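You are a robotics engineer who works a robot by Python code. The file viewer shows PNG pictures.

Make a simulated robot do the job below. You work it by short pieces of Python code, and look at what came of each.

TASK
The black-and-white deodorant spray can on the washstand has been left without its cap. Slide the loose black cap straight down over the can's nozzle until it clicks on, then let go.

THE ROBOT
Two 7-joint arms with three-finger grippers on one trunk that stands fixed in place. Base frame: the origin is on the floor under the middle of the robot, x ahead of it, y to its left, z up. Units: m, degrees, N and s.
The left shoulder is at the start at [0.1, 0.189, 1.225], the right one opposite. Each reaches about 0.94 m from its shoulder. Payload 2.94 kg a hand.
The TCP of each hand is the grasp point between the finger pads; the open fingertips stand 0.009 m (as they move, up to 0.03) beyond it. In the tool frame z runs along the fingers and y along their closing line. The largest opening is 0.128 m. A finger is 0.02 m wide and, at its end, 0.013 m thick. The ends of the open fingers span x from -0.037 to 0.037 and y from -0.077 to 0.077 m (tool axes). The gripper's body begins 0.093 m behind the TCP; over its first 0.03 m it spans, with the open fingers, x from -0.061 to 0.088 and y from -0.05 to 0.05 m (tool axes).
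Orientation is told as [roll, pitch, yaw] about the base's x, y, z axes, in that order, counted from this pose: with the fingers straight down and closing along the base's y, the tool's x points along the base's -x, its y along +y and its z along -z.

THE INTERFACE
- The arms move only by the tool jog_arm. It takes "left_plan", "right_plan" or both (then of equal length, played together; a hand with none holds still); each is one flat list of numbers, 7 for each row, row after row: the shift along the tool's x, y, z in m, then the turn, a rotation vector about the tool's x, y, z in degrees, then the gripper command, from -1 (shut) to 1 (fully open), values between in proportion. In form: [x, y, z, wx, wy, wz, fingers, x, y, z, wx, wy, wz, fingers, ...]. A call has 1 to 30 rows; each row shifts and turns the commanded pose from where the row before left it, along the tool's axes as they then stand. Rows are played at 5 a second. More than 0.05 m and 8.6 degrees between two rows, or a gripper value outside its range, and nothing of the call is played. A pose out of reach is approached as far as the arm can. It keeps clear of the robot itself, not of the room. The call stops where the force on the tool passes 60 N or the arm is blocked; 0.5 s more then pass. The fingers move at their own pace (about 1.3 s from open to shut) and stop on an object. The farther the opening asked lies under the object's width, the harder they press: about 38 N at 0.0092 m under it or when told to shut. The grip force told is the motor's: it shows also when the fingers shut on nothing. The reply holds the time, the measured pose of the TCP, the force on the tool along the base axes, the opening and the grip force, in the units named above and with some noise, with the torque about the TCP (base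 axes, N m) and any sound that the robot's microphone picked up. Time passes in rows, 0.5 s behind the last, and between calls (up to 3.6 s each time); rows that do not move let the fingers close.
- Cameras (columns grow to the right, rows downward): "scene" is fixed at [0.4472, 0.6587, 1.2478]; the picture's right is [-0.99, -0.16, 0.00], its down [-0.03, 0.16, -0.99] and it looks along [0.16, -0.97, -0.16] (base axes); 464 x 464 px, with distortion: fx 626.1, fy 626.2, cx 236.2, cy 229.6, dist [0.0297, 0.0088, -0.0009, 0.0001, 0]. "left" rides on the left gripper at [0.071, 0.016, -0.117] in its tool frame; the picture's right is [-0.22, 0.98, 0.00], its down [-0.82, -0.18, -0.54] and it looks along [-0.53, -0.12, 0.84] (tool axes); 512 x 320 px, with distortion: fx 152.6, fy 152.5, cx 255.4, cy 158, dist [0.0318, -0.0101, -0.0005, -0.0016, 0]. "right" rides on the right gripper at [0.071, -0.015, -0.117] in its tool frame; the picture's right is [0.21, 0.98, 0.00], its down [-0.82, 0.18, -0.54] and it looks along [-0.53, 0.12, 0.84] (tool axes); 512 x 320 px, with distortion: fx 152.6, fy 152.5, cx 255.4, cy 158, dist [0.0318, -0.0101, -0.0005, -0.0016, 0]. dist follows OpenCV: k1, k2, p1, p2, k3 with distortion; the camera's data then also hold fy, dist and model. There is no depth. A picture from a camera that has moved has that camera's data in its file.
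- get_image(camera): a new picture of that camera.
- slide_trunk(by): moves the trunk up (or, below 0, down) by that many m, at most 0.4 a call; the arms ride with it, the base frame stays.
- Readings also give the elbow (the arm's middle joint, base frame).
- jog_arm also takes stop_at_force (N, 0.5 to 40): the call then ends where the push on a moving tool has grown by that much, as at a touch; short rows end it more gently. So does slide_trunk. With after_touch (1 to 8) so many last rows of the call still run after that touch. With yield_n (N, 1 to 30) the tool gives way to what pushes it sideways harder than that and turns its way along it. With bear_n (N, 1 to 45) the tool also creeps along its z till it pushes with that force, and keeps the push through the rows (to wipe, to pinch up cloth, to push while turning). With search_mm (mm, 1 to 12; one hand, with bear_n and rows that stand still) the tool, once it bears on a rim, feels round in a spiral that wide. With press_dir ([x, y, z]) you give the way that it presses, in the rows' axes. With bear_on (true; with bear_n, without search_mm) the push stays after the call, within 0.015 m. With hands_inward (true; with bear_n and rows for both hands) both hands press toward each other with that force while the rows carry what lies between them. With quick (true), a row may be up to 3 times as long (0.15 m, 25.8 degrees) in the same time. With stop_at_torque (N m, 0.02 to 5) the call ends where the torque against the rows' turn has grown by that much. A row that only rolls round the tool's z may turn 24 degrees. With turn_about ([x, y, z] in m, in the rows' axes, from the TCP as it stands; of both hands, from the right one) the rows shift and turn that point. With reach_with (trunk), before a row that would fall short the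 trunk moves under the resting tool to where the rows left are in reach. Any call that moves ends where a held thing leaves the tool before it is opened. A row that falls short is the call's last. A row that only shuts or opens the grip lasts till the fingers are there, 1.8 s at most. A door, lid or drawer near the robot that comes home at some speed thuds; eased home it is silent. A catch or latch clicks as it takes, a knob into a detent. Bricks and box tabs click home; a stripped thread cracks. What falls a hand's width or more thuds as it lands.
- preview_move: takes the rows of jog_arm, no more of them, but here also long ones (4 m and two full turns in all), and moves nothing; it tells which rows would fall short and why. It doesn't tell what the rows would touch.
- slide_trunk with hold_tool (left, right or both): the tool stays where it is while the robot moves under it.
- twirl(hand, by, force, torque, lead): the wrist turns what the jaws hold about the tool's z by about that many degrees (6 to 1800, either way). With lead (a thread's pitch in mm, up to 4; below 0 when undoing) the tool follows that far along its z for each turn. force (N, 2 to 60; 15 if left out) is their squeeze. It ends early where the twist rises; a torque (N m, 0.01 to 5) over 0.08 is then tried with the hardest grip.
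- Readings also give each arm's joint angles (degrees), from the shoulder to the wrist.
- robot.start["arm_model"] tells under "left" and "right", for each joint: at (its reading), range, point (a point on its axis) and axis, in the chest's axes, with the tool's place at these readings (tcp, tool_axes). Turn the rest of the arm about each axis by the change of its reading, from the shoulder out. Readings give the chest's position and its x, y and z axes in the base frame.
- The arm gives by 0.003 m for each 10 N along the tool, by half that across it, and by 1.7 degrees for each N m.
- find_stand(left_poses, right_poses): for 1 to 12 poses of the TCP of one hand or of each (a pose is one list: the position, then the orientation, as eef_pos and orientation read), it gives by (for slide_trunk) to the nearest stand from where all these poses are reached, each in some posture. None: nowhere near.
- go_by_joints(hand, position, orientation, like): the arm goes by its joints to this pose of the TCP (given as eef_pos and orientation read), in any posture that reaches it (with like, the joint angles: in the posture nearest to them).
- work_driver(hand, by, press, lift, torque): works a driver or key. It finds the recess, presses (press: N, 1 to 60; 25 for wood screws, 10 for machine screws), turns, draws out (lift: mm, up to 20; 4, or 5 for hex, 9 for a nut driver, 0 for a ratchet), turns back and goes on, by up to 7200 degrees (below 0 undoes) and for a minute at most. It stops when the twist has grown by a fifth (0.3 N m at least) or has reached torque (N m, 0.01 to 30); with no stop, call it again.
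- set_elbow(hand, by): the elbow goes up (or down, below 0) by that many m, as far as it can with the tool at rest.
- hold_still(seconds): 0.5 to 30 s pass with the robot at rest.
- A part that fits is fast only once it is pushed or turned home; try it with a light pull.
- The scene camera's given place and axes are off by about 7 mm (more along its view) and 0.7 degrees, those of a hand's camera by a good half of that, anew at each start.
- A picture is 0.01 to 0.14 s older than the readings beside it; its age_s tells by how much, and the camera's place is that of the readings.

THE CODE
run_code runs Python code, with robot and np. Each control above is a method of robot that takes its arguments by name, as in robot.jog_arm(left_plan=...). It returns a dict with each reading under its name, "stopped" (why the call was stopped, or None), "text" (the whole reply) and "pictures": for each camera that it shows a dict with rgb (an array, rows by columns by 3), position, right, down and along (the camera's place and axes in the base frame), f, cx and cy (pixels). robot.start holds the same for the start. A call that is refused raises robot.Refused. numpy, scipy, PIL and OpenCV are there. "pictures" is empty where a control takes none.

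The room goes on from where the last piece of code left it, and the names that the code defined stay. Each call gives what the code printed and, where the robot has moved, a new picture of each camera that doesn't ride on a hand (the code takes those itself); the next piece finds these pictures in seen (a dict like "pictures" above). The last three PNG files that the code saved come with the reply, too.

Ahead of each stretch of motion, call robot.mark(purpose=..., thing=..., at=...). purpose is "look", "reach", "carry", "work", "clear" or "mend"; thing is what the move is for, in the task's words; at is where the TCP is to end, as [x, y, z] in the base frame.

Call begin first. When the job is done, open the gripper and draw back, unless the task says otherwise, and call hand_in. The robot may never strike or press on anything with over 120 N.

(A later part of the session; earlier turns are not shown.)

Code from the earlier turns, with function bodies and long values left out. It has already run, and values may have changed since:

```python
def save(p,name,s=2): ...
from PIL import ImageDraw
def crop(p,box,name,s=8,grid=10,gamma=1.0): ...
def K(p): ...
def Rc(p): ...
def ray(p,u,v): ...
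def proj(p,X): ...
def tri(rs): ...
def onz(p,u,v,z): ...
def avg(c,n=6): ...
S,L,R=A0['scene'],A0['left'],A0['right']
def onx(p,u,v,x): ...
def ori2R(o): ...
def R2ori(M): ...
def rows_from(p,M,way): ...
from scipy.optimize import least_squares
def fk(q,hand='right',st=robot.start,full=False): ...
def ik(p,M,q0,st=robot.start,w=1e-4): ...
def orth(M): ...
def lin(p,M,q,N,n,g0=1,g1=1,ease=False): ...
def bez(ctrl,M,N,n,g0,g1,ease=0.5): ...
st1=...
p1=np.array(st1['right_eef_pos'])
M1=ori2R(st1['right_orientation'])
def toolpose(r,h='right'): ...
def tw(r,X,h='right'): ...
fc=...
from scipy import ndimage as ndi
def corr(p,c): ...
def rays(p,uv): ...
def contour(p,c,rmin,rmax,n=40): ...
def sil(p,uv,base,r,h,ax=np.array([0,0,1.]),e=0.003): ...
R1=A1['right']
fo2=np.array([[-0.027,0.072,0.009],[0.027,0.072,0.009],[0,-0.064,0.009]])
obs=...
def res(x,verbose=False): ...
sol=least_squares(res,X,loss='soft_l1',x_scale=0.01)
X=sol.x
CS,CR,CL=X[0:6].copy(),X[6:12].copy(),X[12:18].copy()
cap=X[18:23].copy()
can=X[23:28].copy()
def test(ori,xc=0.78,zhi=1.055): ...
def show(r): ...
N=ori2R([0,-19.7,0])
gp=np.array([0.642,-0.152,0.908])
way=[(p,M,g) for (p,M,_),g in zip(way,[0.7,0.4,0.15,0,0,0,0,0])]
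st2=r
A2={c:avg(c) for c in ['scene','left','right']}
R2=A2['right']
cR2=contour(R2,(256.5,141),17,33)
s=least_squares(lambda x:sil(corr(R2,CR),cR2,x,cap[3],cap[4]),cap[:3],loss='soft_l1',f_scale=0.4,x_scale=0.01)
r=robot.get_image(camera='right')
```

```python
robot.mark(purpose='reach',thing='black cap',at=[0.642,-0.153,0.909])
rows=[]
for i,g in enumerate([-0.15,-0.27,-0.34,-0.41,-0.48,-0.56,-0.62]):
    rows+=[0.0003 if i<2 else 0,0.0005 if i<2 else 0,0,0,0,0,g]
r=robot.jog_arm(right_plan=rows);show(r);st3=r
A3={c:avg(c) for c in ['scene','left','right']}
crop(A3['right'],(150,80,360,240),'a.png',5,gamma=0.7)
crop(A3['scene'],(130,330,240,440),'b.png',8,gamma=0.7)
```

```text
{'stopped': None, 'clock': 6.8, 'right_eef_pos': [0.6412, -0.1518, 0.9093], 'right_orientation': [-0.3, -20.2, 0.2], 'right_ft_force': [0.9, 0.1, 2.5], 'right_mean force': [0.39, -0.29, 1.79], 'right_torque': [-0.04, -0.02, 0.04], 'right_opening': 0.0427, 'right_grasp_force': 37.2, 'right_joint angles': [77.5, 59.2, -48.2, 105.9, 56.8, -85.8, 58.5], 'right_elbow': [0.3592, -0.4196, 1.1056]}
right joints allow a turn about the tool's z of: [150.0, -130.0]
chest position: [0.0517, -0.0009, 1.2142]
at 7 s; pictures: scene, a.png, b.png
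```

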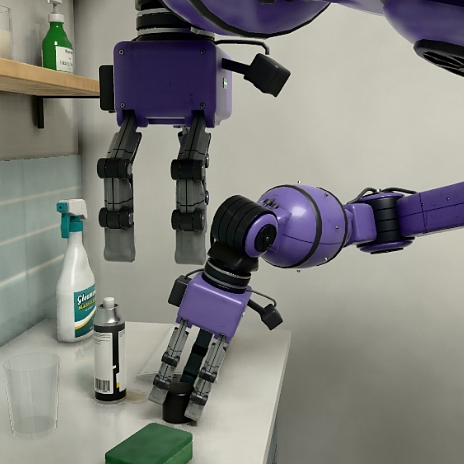

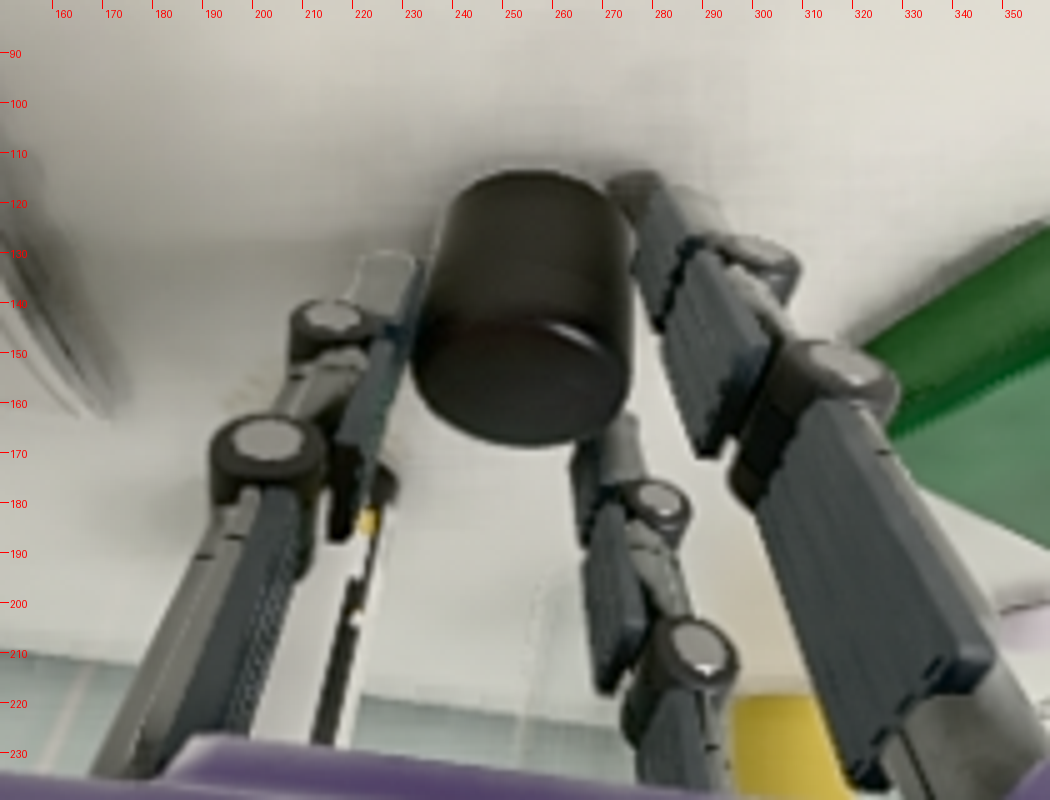

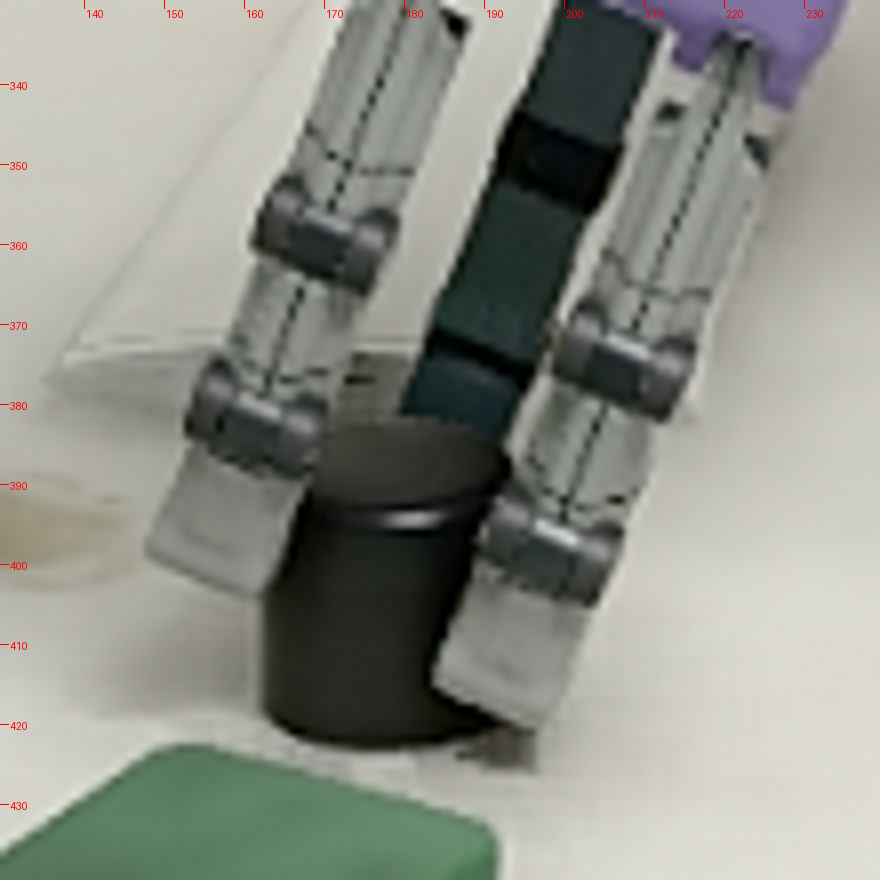

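```python
p3,M3=toolpose(st3);G=-0.62
off=np.array([0.0083,0.002,-0.051])
tgt=np.array([can[0],can[1],can[4]+0.009])-off;print(tgt)
way=bez([p3,p3+[0,0,0.13],[0.665,-0.162,1.082],tgt],M3,M3,14,G,G,ease=0.8)
for p,_,_ in way:
    b=p+off;print(b,round(np.hypot(*(b[:2]-can[:2])),3))
print(robot.preview_move(right_plan=rows_from(p3,M3,way+[(tgt-[0,0,0.02],M3,G),(tgt-[0,0,0.055],M3,G)]))['text'])
print(robot.preview_move(right_plan=rows_from(p3,M3,way+[(tgt+[0.012,0,0],M3,G)]))['text'])
```

```text
[ 0.7578 -0.1969  1.0716]
[ 0.6495 -0.1498  0.8682] 0.125
[ 0.6499 -0.15    0.8853] 0.125
[ 0.651  -0.1504  0.907 ] 0.123
[ 0.6533 -0.1514  0.9306] 0.121
[ 0.6574 -0.1531  0.9538] 0.116
[ 0.6639 -0.1556  0.9747] 0.11
[ 0.673  -0.1593  0.9921] 0.1
[ 0.6849 -0.1639  1.0053] 0.087
[ 0.6992 -0.1695  1.0143] 0.072
[ 0.7152 -0.1756  1.0196] 0.054
[ 0.7317 -0.1819  1.0218] 0.037
[ 0.7469 -0.1877  1.022 ] 0.021
[ 0.759  -0.1923  1.0213] 0.008
[ 0.7661 -0.1949  1.0206] 0.0
every row is in reach
right hand would fall short: row 15 (row 15: the arm would meet the robot's body; short by 0.011 m and 0.0 degrees; another posture of the arm reaches the last pose; with reach_with the robot looks for a place from which the rows are in reach)
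at 7 s; pictures: scene
```

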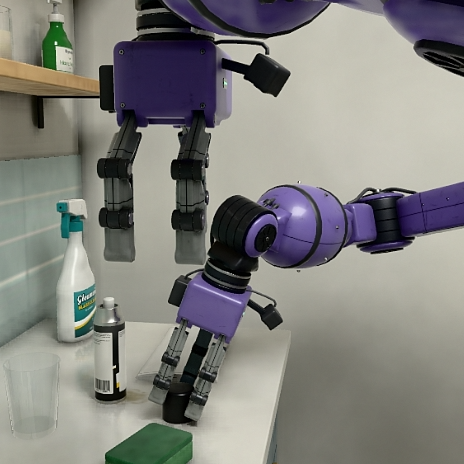

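```python
mid=np.array([0.705,-0.177,1.069])
way=bez([p3,p3+[0,0,0.10],[0.655,-0.158,1.06],mid],M3,M3,11,G,G,ease=0.8)
robot.mark(purpose='carry',thing='black cap',at=[float(x) for x in mid])
r=robot.jog_arm(right_plan=rows_from(p3,M3,way));show(r);st4=r
A4={c:avg(c) for c in ['scene','left','right']}
crop(A4['right'],(150,70,360,230),'a.png',5,gamma=0.7)
crop(A4['scene'],(85,225,200,340),'b.png',8,gamma=0.7)
crop(A4['left'],(60,130,200,250),'c.png',7,gamma=0.7)
```

```text
{'stopped': None, 'clock': 9.5, 'right_eef_pos': [0.7064, -0.1783, 1.0687], 'right_orientation': [-0.2, -20.1, 0.1], 'right_ft_force': [-0.2, -0.4, 0.4], 'right_torque': [-0.04, -0.02, 0.03], 'right_opening': 0.0427, 'right_grasp_force': 36.3, 'right_joint angles': [92.0, 58.6, -40.0, 91.9, 66.5, -97.7, 45.7], 'right_elbow': [0.3969, -0.3971, 1.1728]}
right joints allow a turn about the tool's z of: [140.0, -220.0]
chest position: [0.0516, -0.0009, 1.2147]
at 9 s; pictures: scene, a.png, b.png, c.png
```

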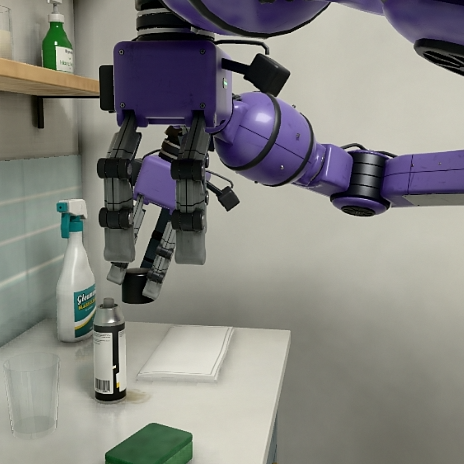

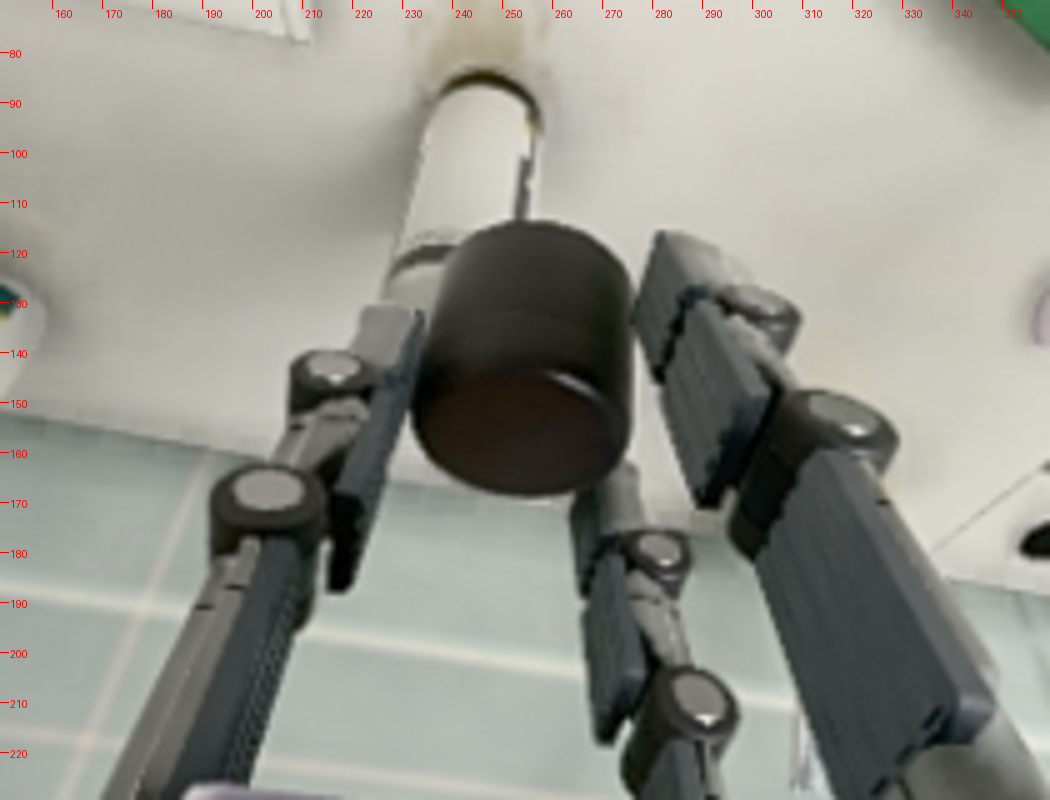

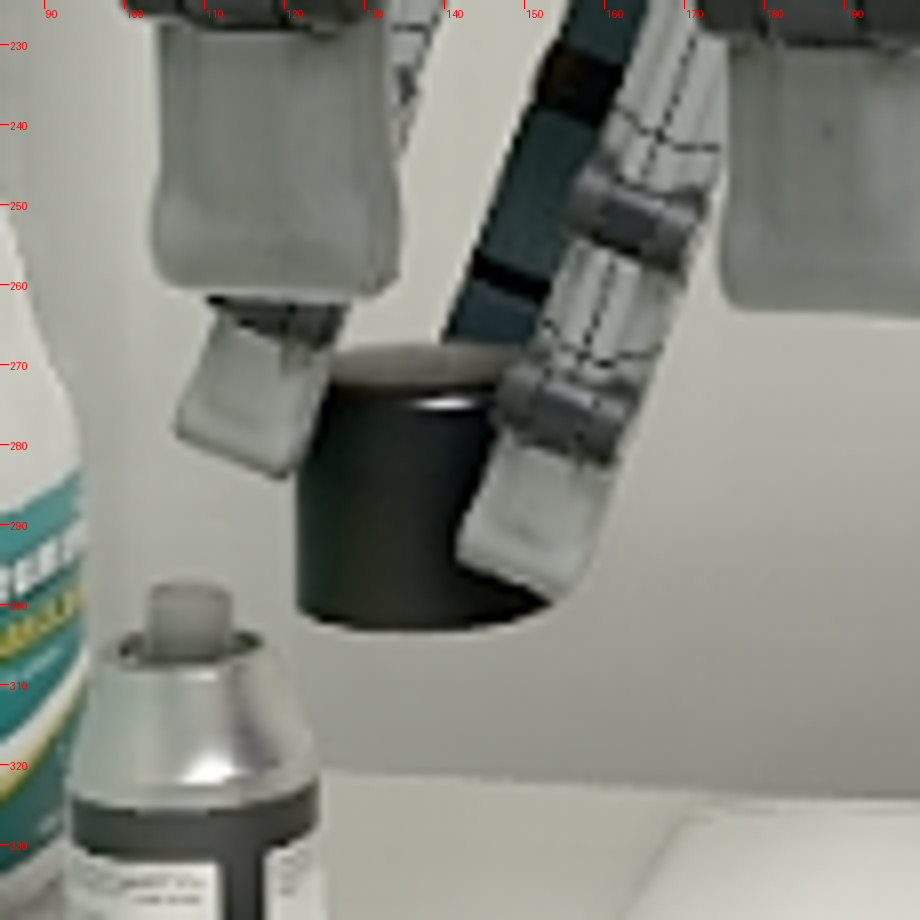

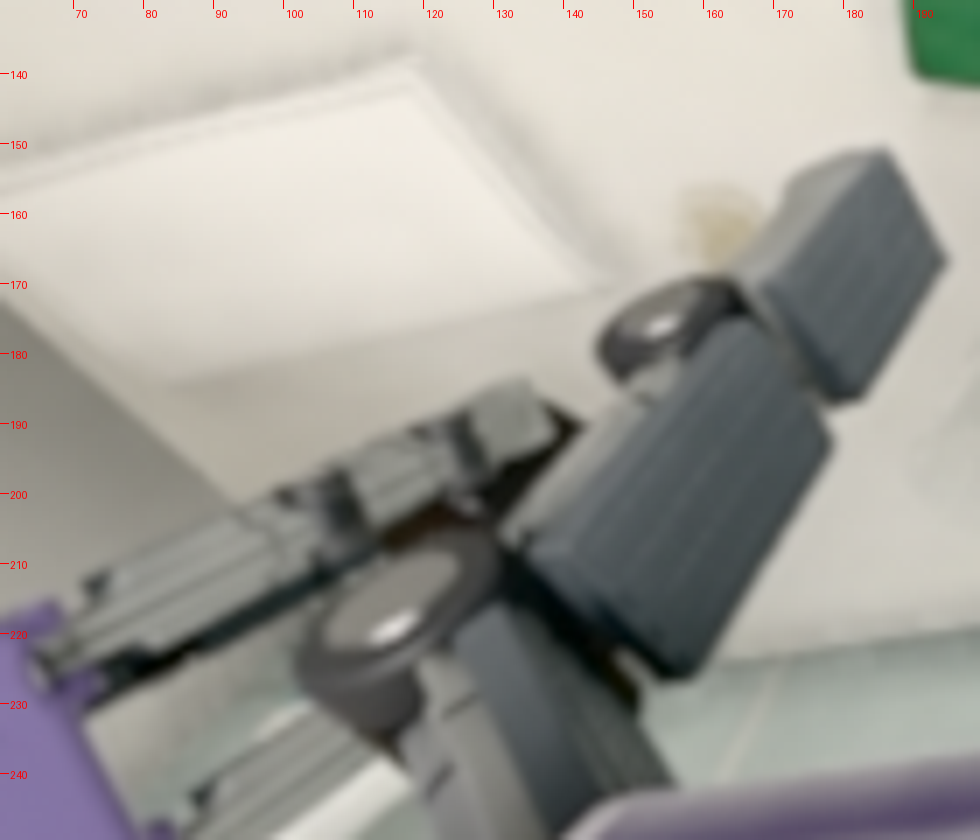

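```python
def edge(p,a,b,sign=1):
    g=p['rgb'].mean(2);a=np.array(a,float);b=np.array(b,float);n=int(np.linalg.norm(b-a)*10)
    pts=a+(b-a)*np.linspace(0,1,n)[:,None]
    s=ndi.map_coordinates(g,[pts[:,1],pts[:,0]],order=3);d=ndi.gaussian_filter1d(s,4,order=1)*sign
    return pts[np.argmax(d)]
S4,R4=A4['scene'],A4['right']
cR4=contour(R4,(255,141),17,33)
cS4=np.array([edge(S4,(126,y),(118,y)) for y in [286,289,292,295,298]]+[edge(S4,(x,298),(x,307)) for x in [125,129,133,137,141,145,149]]+[edge(S4,(x,270),(x,264)) for x in [131,134,137]])
def fitcap(pairs,x0):
    def f(x):
        ax=np.array([x[3],x[4],1]);ax/=np.linalg.norm(ax)
        return np.concatenate([sil(p,uv,x[:3],cap[3],cap[4],ax) for p,uv in pairs])
    s=least_squares(f,np.r_[x0,0,0],loss='cauchy',f_scale=0.4,x_scale=[0.01]*3+[0.2]*2)
    print(s.x[:3],'tilt',np.degrees(s.x[3:]),s.fun.round(1));return s.x
p4,M4=toolpose(st4)
x4=fitcap([(corr(R4,CR),cR4),(corr(S4,CS),cS4)],p4+off);print(x4[:3]-p4)
def overlay(p,C,box,circles,name,s=10,gamma=0.8):
    im=crop(p,box,None,s,gamma=gamma);d=ImageDraw.Draw(im);q=corr(p,C)
    for c,r_,col in circles:
        a=np.linspace(0,2*np.pi,48);uv=proj(q,np.array(c)+r_*np.c_[np.cos(a),np.sin(a),0*a])
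        for u,v in (uv-box[:2]+0.5)*s: d.ellipse([u-1.2,v-1.2,u+1.2,v+1.2],fill=col)
    im.save(name)
cc=[([can[0],can[1],cap[2]],0.0225,'red'),([can[0],can[1],can[2]],0.0225,'red'),([can[0],can[1],can[3]],0.014,'orange'),([can[0],can[1],can[4]],0.0075,'yellow')]
cp=[(x4[:3],cap[3],'cyan')]
overlay(R4,CR,(210,72,290,172),cc+cp,'a.png');overlay(S4,CS,(85,255,170,410),cc+cp,'b.png',7);overlay(R1,CR,(180,135,250,235),cc,'c.png')
```

```text
[ 0.7139 -0.1745  1.0174] tilt [-0.4393 -1.1906] [ 0.4  0.5  0.5  0.4  0.1 -0.2  0.   1.8 -0.5 -0.1  0.  -0.3 -0.1 -0.   0.   0.2  0.  -0.   0.5  0.6  4.4  4.1  0.   0.1 -0.   6.8  2.4  0.2 -0.   0.2 -0.1
  0.1 -0.   0.  -0.1  0.2  0.2 -0.9 -1.8  0.1  0.8  0.8  0.8  0.8  0.8  0.3  0.3 -0.1 -0.2 -0.1 -0.1 -0.1  0.3  0.2  0.1]
[ 0.0075  0.0038 -0.0513]
at 9 s; pictures: a.png, b.png, c.png
```

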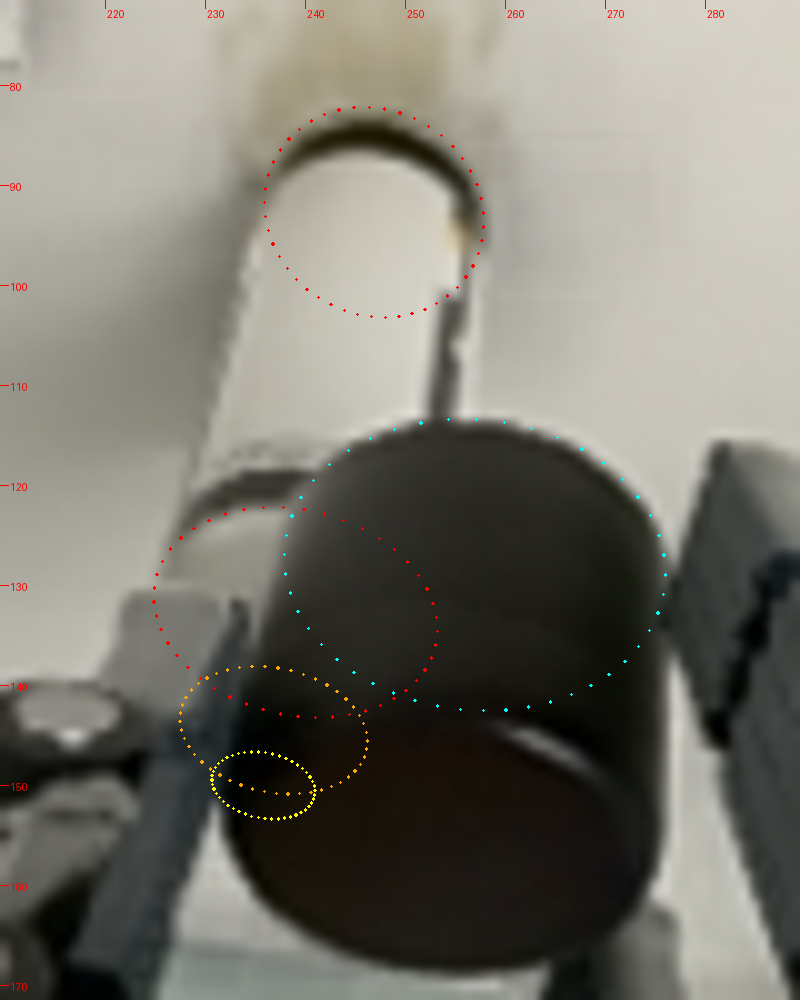

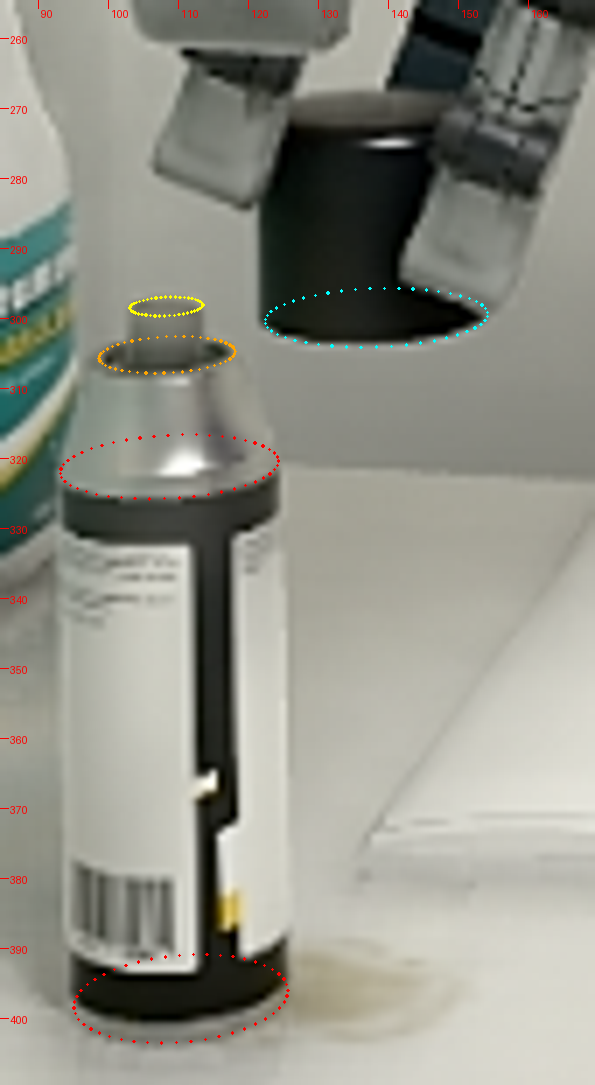

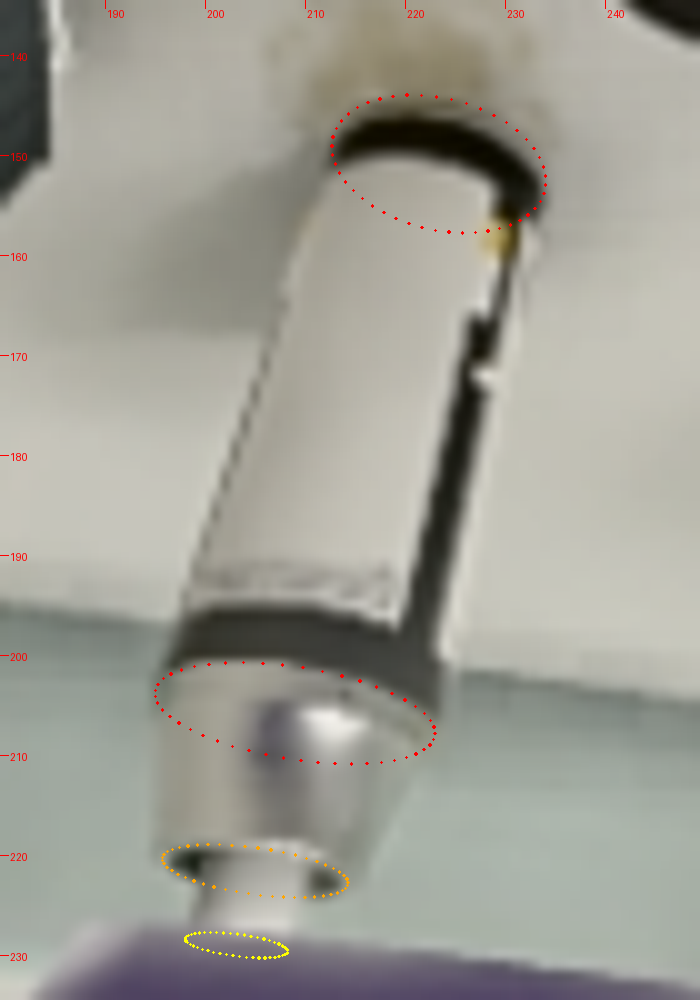

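```python
tgt=p4+np.array([0.0508,-0.0198,0.001])
way=bez([p4,(p4+tgt)/2+[0,0,0.004],tgt],M4,M4,6,G,G,ease=0.9)
pv=robot.preview_move(right_plan=rows_from(p4,M4,way+[(tgt-[0,0,0.02],M4,G),(tgt-[0,0,0.055],M4,G)]));print(pv['text'])
if 'every row' in pv['text']:
    robot.mark(purpose='carry',thing='black cap',at=[float(x) for x in tgt])
    r=robot.jog_arm(right_plan=rows_from(p4,M4,way));show(r);st5=r
    A5={c:avg(c) for c in ['scene','right']}
    p5,M5=toolpose(st5);off=np.array([0.0085,0.003,-0.0513]);cp=[(p5+off,cap[3],'cyan')];print(p5+off)
    overlay(A5['right'],CR,(215,50,305,172),cc+cp,'a.png',8);overlay(A5['scene'],CS,(70,255,150,345),cc[1:2]+cp,'b.png',11)
```

```text
every row is in reach
{'stopped': None, 'clock': 10.9, 'right_eef_pos': [0.759, -0.1981, 1.069], 'right_orientation': [-0.2, -20.1, 0.1], 'right_ft_force': [0.1, -0.2, -0.2], 'right_torque': [-0.01, 0.0, 0.0], 'right_opening': 0.0427, 'right_grasp_force': 36.9, 'right_joint angles': [95.5, 55.3, -41.2, 78.0, 64.6, -94.6, 36.5], 'right_elbow': [0.4101, -0.374, 1.1802]}
right joints allow a turn about the tool's z of: [150.0, -210.0]
chest position: [0.0518, -0.0009, 1.2147]
[ 0.7675 -0.1951  1.0177]
at 11 s; pictures: scene, a.png, b.png
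```

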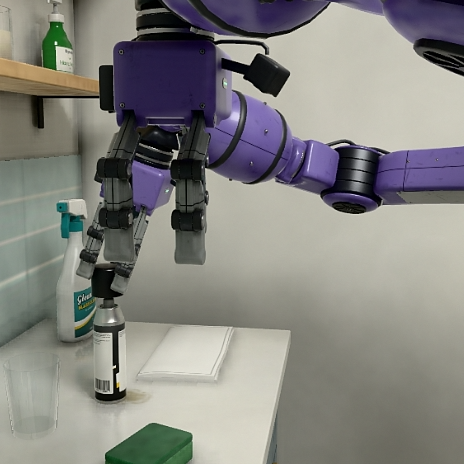

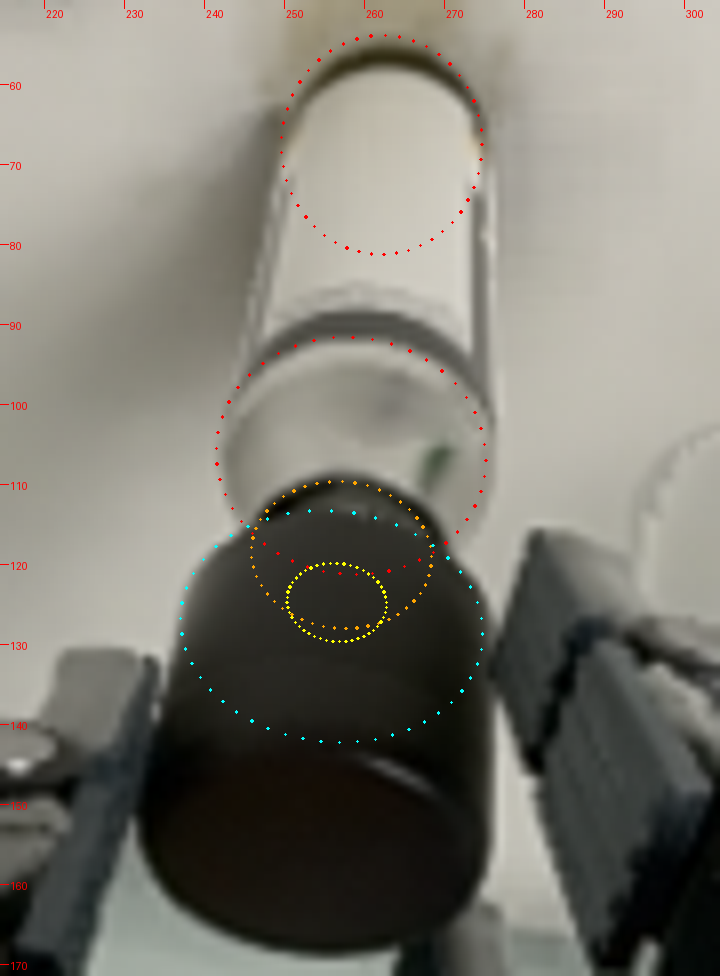

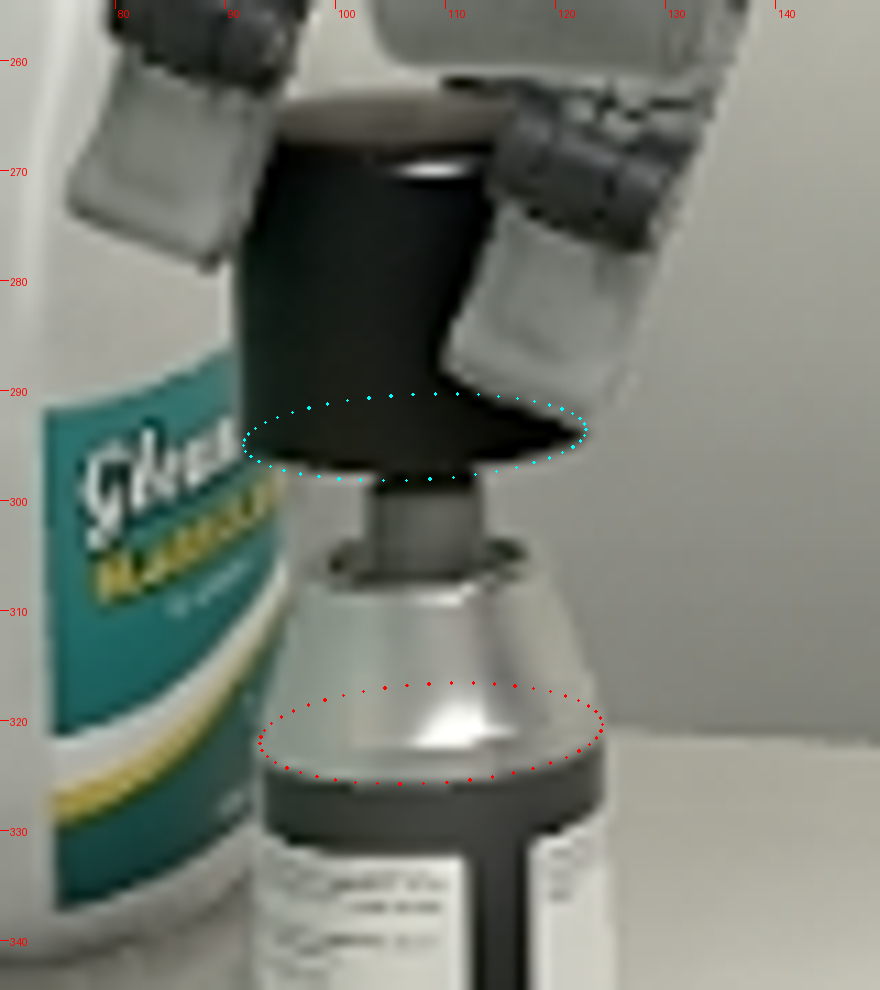

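```python
tgt=p5+np.array([-0.0016,0.0003,-0.029])
way=bez([p5,p5+[-0.0016,0.0003,-0.012],tgt],M5,M5,6,G,G,ease=0.3)
robot.mark(purpose='carry',thing='black cap',at=[float(x) for x in tgt])
r=robot.jog_arm(right_plan=rows_from(p5,M5,way),stop_at_force=4);show(r);st6=r
A6={c:avg(c) for c in ['scene','right']}
p6,M6=toolpose(st6);cp=[(p6+off,cap[3],'cyan')];print(p6+off)
overlay(A6['right'],CR,(215,50,305,172),cc[:2]+cp,'a.png',8);overlay(A6['scene'],CS,(70,265,150,355),cc[1:2]+cp,'b.png',11)
```

```text
{'stopped': None, 'clock': 12.5, 'right_eef_pos': [0.7552, -0.1973, 1.0391], 'right_orientation': [-0.2, -20.2, 0.1], 'right_ft_force': [-0.4, 0.0, -0.3], 'right_torque': [-0.02, 0.02, 0.01], 'right_opening': 0.0427, 'right_grasp_force': 36.4, 'right_joint angles': [92.5, 55.2, -41.4, 79.9, 63.4, -92.5, 37.6], 'right_elbow': [0.4094, -0.3801, 1.1653]}
right joints allow a turn about the tool's z of: [160.0, -210.0]
chest position: [0.0518, -0.001, 1.2147]
[ 0.7637 -0.1943  0.9878]
at 13 s; pictures: scene, a.png, b.png
```

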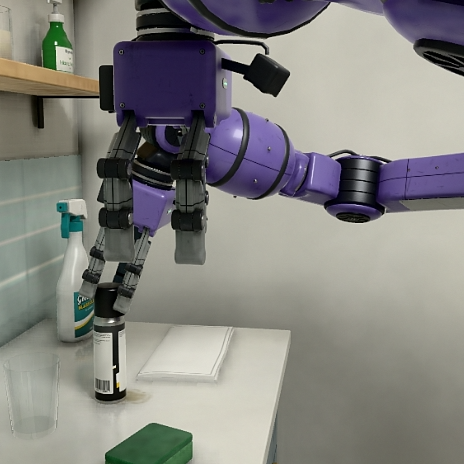

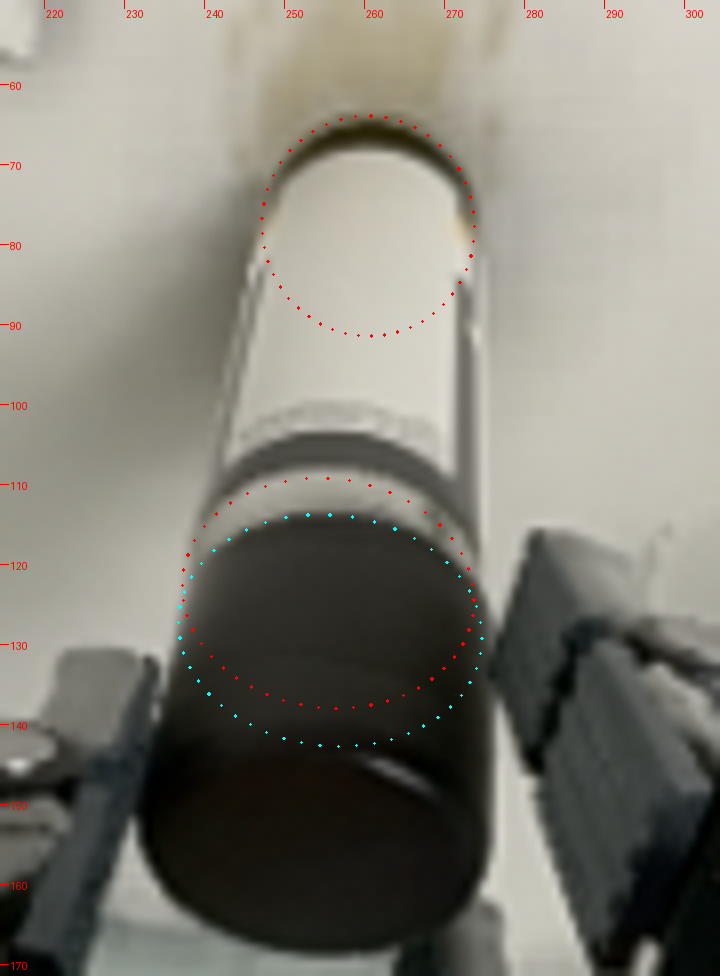

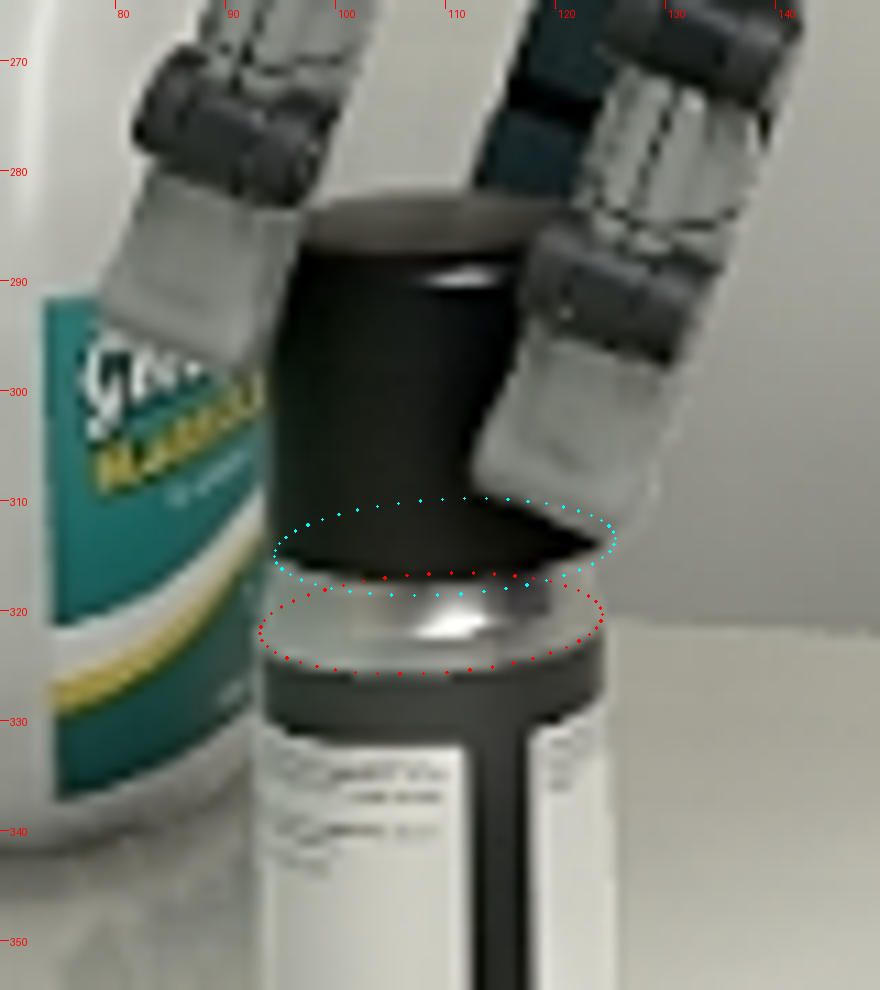

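```python
way=[(p6+[0.0008,0,-0.002],M6,G),(p6+[0.0016,0,-0.004],M6,G)]+[(p6+[0.0016,0,-z],M6,G) for z in np.arange(0.0055,0.0151,0.0015)]
robot.mark(purpose='work',thing='black cap',at=[float(x) for x in p6+[0.0016,0,-0.010]])
r=robot.jog_arm(right_plan=rows_from(p6,M6,way),stop_at_force=5);show(r);st7=r
A7={c:avg(c) for c in ['scene','right']}
p7,M7=toolpose(st7);cp=[(p7+off,cap[3],'cyan')];print(p7+off)
overlay(A7['right'],CR,(215,50,305,172),cc[:1],'a.png',8);overlay(A7['scene'],CS,(70,275,150,410),cc[:1],'b.png',8)
```

```text
{'stopped': "stopped in row 8 (right hand): the force on the tool changed by as much as was asked; the commanded pose now lies on the row's line, as far along as the tool got", 'clock': 14.7, 'right_eef_pos': [0.757, -0.1976, 1.0326], 'right_orientation': [-0.2, -20.2, 0.1], 'right_ft_force': [0.8, 0.2, 0.6], 'right_torque': [-0.02, -0.03, -0.04], 'right_opening': 0.0427, 'right_grasp_force': 36.9, 'right_joint angles': [91.9, 54.9, -41.4, 79.5, 63.0, -91.9, 37.4], 'right_elbow': [0.4058, -0.3785, 1.1608]}
right joints allow a turn about the tool's z of: [200.0, -210.0]
chest position: [0.0515, -0.0009, 1.2147]
stopped in row 8 (right hand): the force on the tool changed by as much as was asked; the commanded pose now lies on the row's line, as far along as the tool got
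[ 0.7655 -0.1946  0.9813]
at 15 s; pictures: scene, a.png, b.png
```

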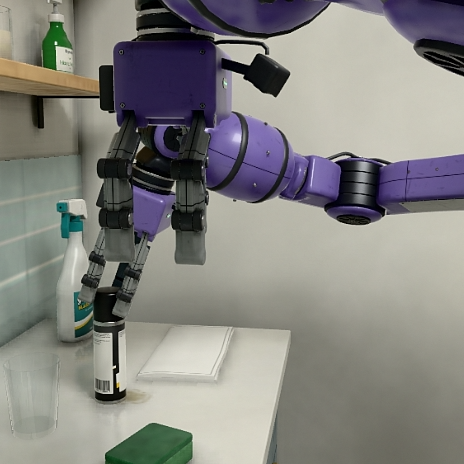

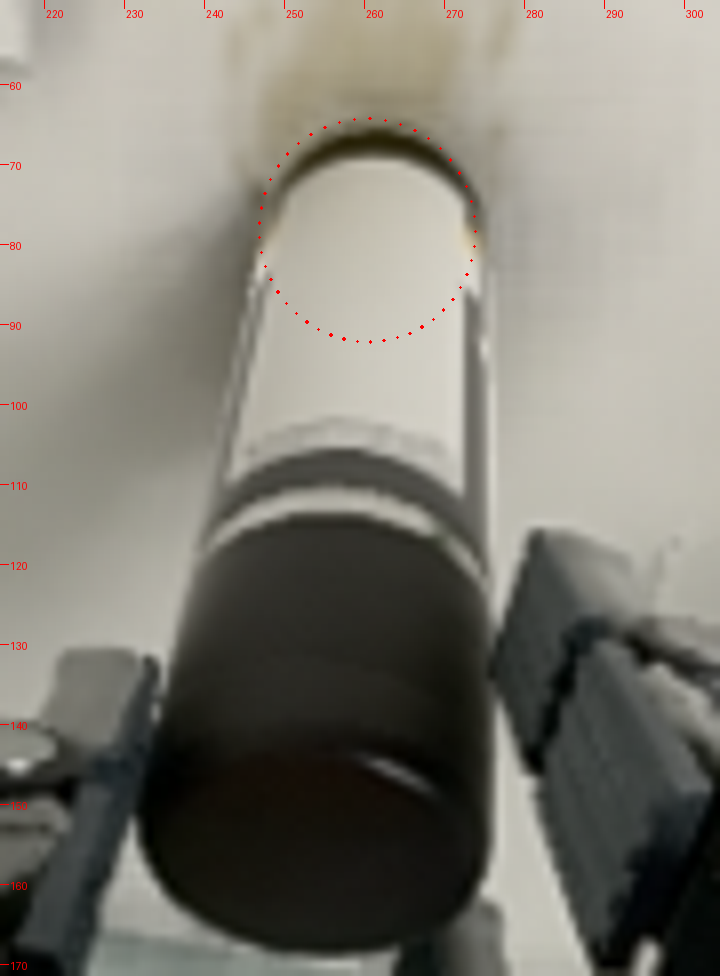

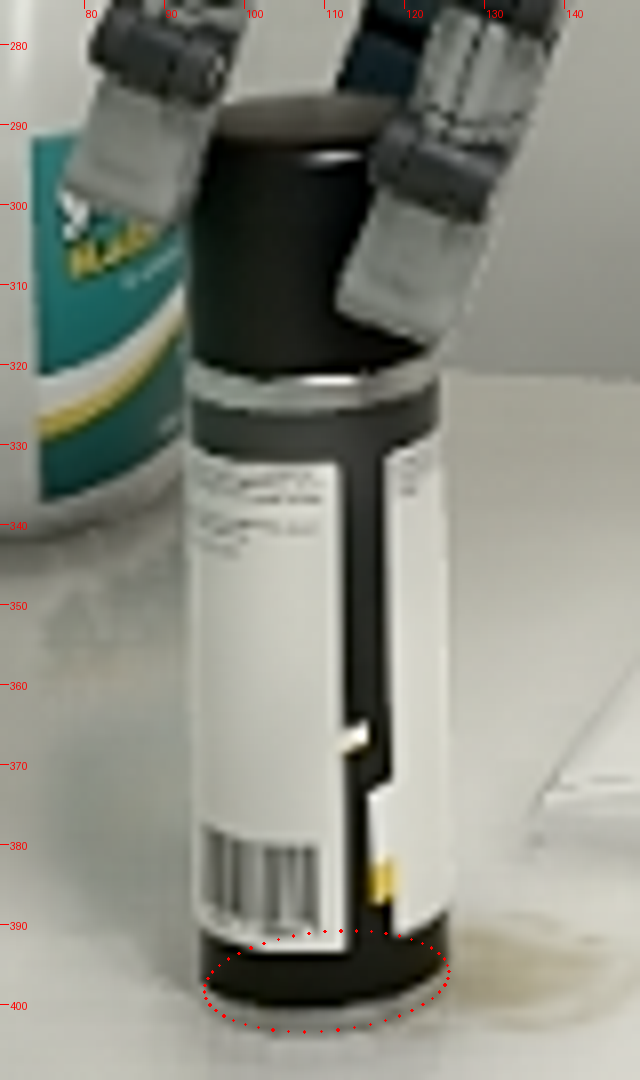

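```python
way=[(p7+[0.08*z,0,-z],M7,G) for z in np.arange(0.001,0.0131,0.001)]
robot.mark(purpose='work',thing='black cap',at=[float(x) for x in p7+[0,0,-0.004]])
r=robot.jog_arm(right_plan=rows_from(p7,M7,way),stop_at_force=25);show(r);st8=r
A8={c:avg(c) for c in ['scene','right']}
p8,M8=toolpose(st8);print(p8+off)
overlay(A8['right'],CR,(215,50,305,172),cc[:1],'a.png',8);overlay(A8['scene'],CS,(70,275,150,410),cc[:1],'b.png',8)
```

```text
{'stopped': None, 'clock': 17.6, 'right_eef_pos': [0.757, -0.1971, 1.0316], 'right_orientation': [-0.4, -20.6, 0.2], 'right_ft_force': [0.2, -2.2, 21.3], 'right_torque': [-0.21, 0.03, 0.03], 'right_opening': 0.0427, 'right_grasp_force': 36.3, 'right_joint angles': [91.6, 54.7, -41.4, 79.5, 62.4, -91.4, 37.3], 'right_elbow': [0.4089, -0.3799, 1.1621]}
right joints allow a turn about the tool's z of: [190.0, -70.0]
chest position: [0.0489, 0.0004, 1.2146]
heard: snap
[ 0.7655 -0.1941  0.9803]
at 18 s; pictures: scene, a.png, b.png
```

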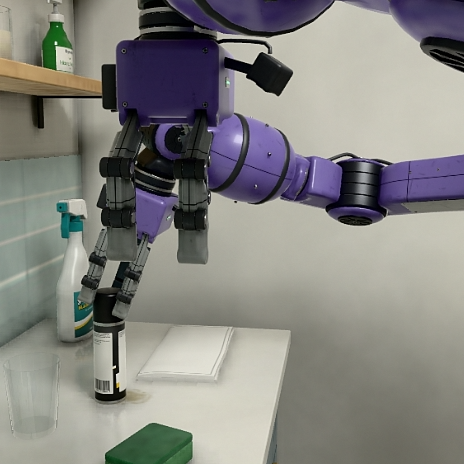

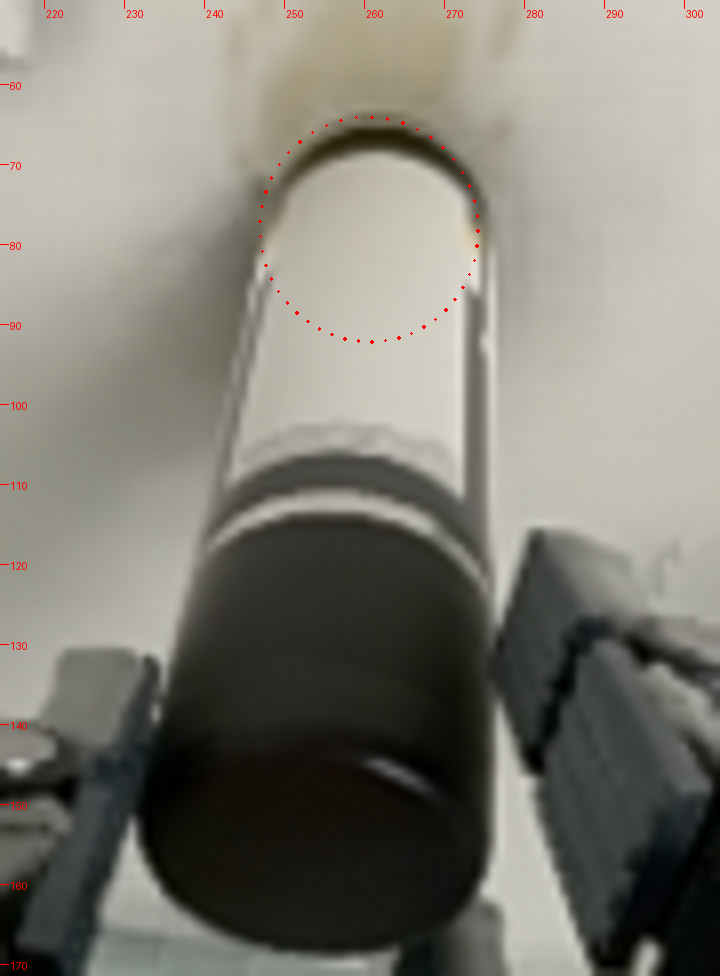

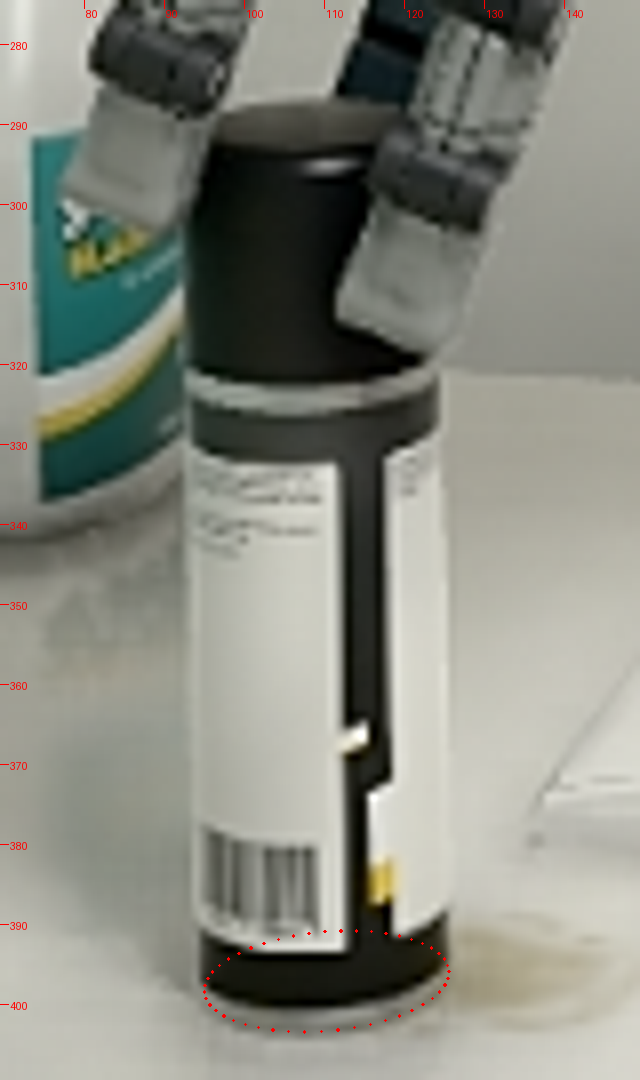

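```python
way=[(p8+[-min(0.08*z,0.001),0,z],M8,G) for z in [0.003,0.007,0.010,0.013,0.015,0.0165,0.0165,0.0165]]
robot.mark(purpose='work',thing='black cap',at=[float(x) for x in p8+[0,0,0.004]])
r=robot.jog_arm(right_plan=rows_from(p8,M8,way));show(r);st9=r
A9={c:avg(c) for c in ['scene','right']}
p9,M9=toolpose(st9);print(p9-p8)
overlay(A9['right'],CR,(215,50,305,172),cc[:1],'a.png',8);overlay(A9['scene'],CS,(70,275,150,410),cc[:1],'b.png',8)
def meas(p):
    return dict(captop=np.mean([edge(p,(x,291),(x,280))[1] for x in (102,104,106)]),rim=np.mean([edge(p,(x,314),(x,324.5))[1] for x in (102,105,108)]),label=np.mean([edge(p,(x,397),(x,387))[1] for x in (111,111.5)]))
for A in (A7,A8,A9): print(meas(A['scene']))
```

```text
{'stopped': None, 'clock': 19.3, 'right_eef_pos': [0.7582, -0.1973, 1.0368], 'right_orientation': [0.0, -19.8, 0.0], 'right_ft_force': [0.2, -0.1, -0.7], 'right_mean force': [-0.23, -0.63, -1.4], 'right_torque': [-0.01, 0.0, 0.02], 'right_opening': 0.0427, 'right_grasp_force': 36.1, 'right_joint angles': [92.1, 54.9, -40.9, 79.3, 63.2, -92.4, 37.1], 'right_elbow': [0.4044, -0.379, 1.1621]}
right joints allow a turn about the tool's z of: [160.0, -210.0]
chest position: [0.052, 0.001, 1.2151]
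[ 0.0012 -0.0002  0.0052]
{'captop': np.float64(286.5596330275229), 'rim': np.float64(321.84134615384613), 'label': np.float64(393.4646464646465)}
{'captop': np.float64(287.40061162079513), 'rim': np.float64(322.8846153846154), 'label': np.float64(393.4646464646465)}
{'captop': np.float64(284.27217125382265), 'rim': np.float64(319.21634615384613), 'label': np.float64(390.2323232323232)}
at 19 s; pictures: scene, a.png, b.png
```

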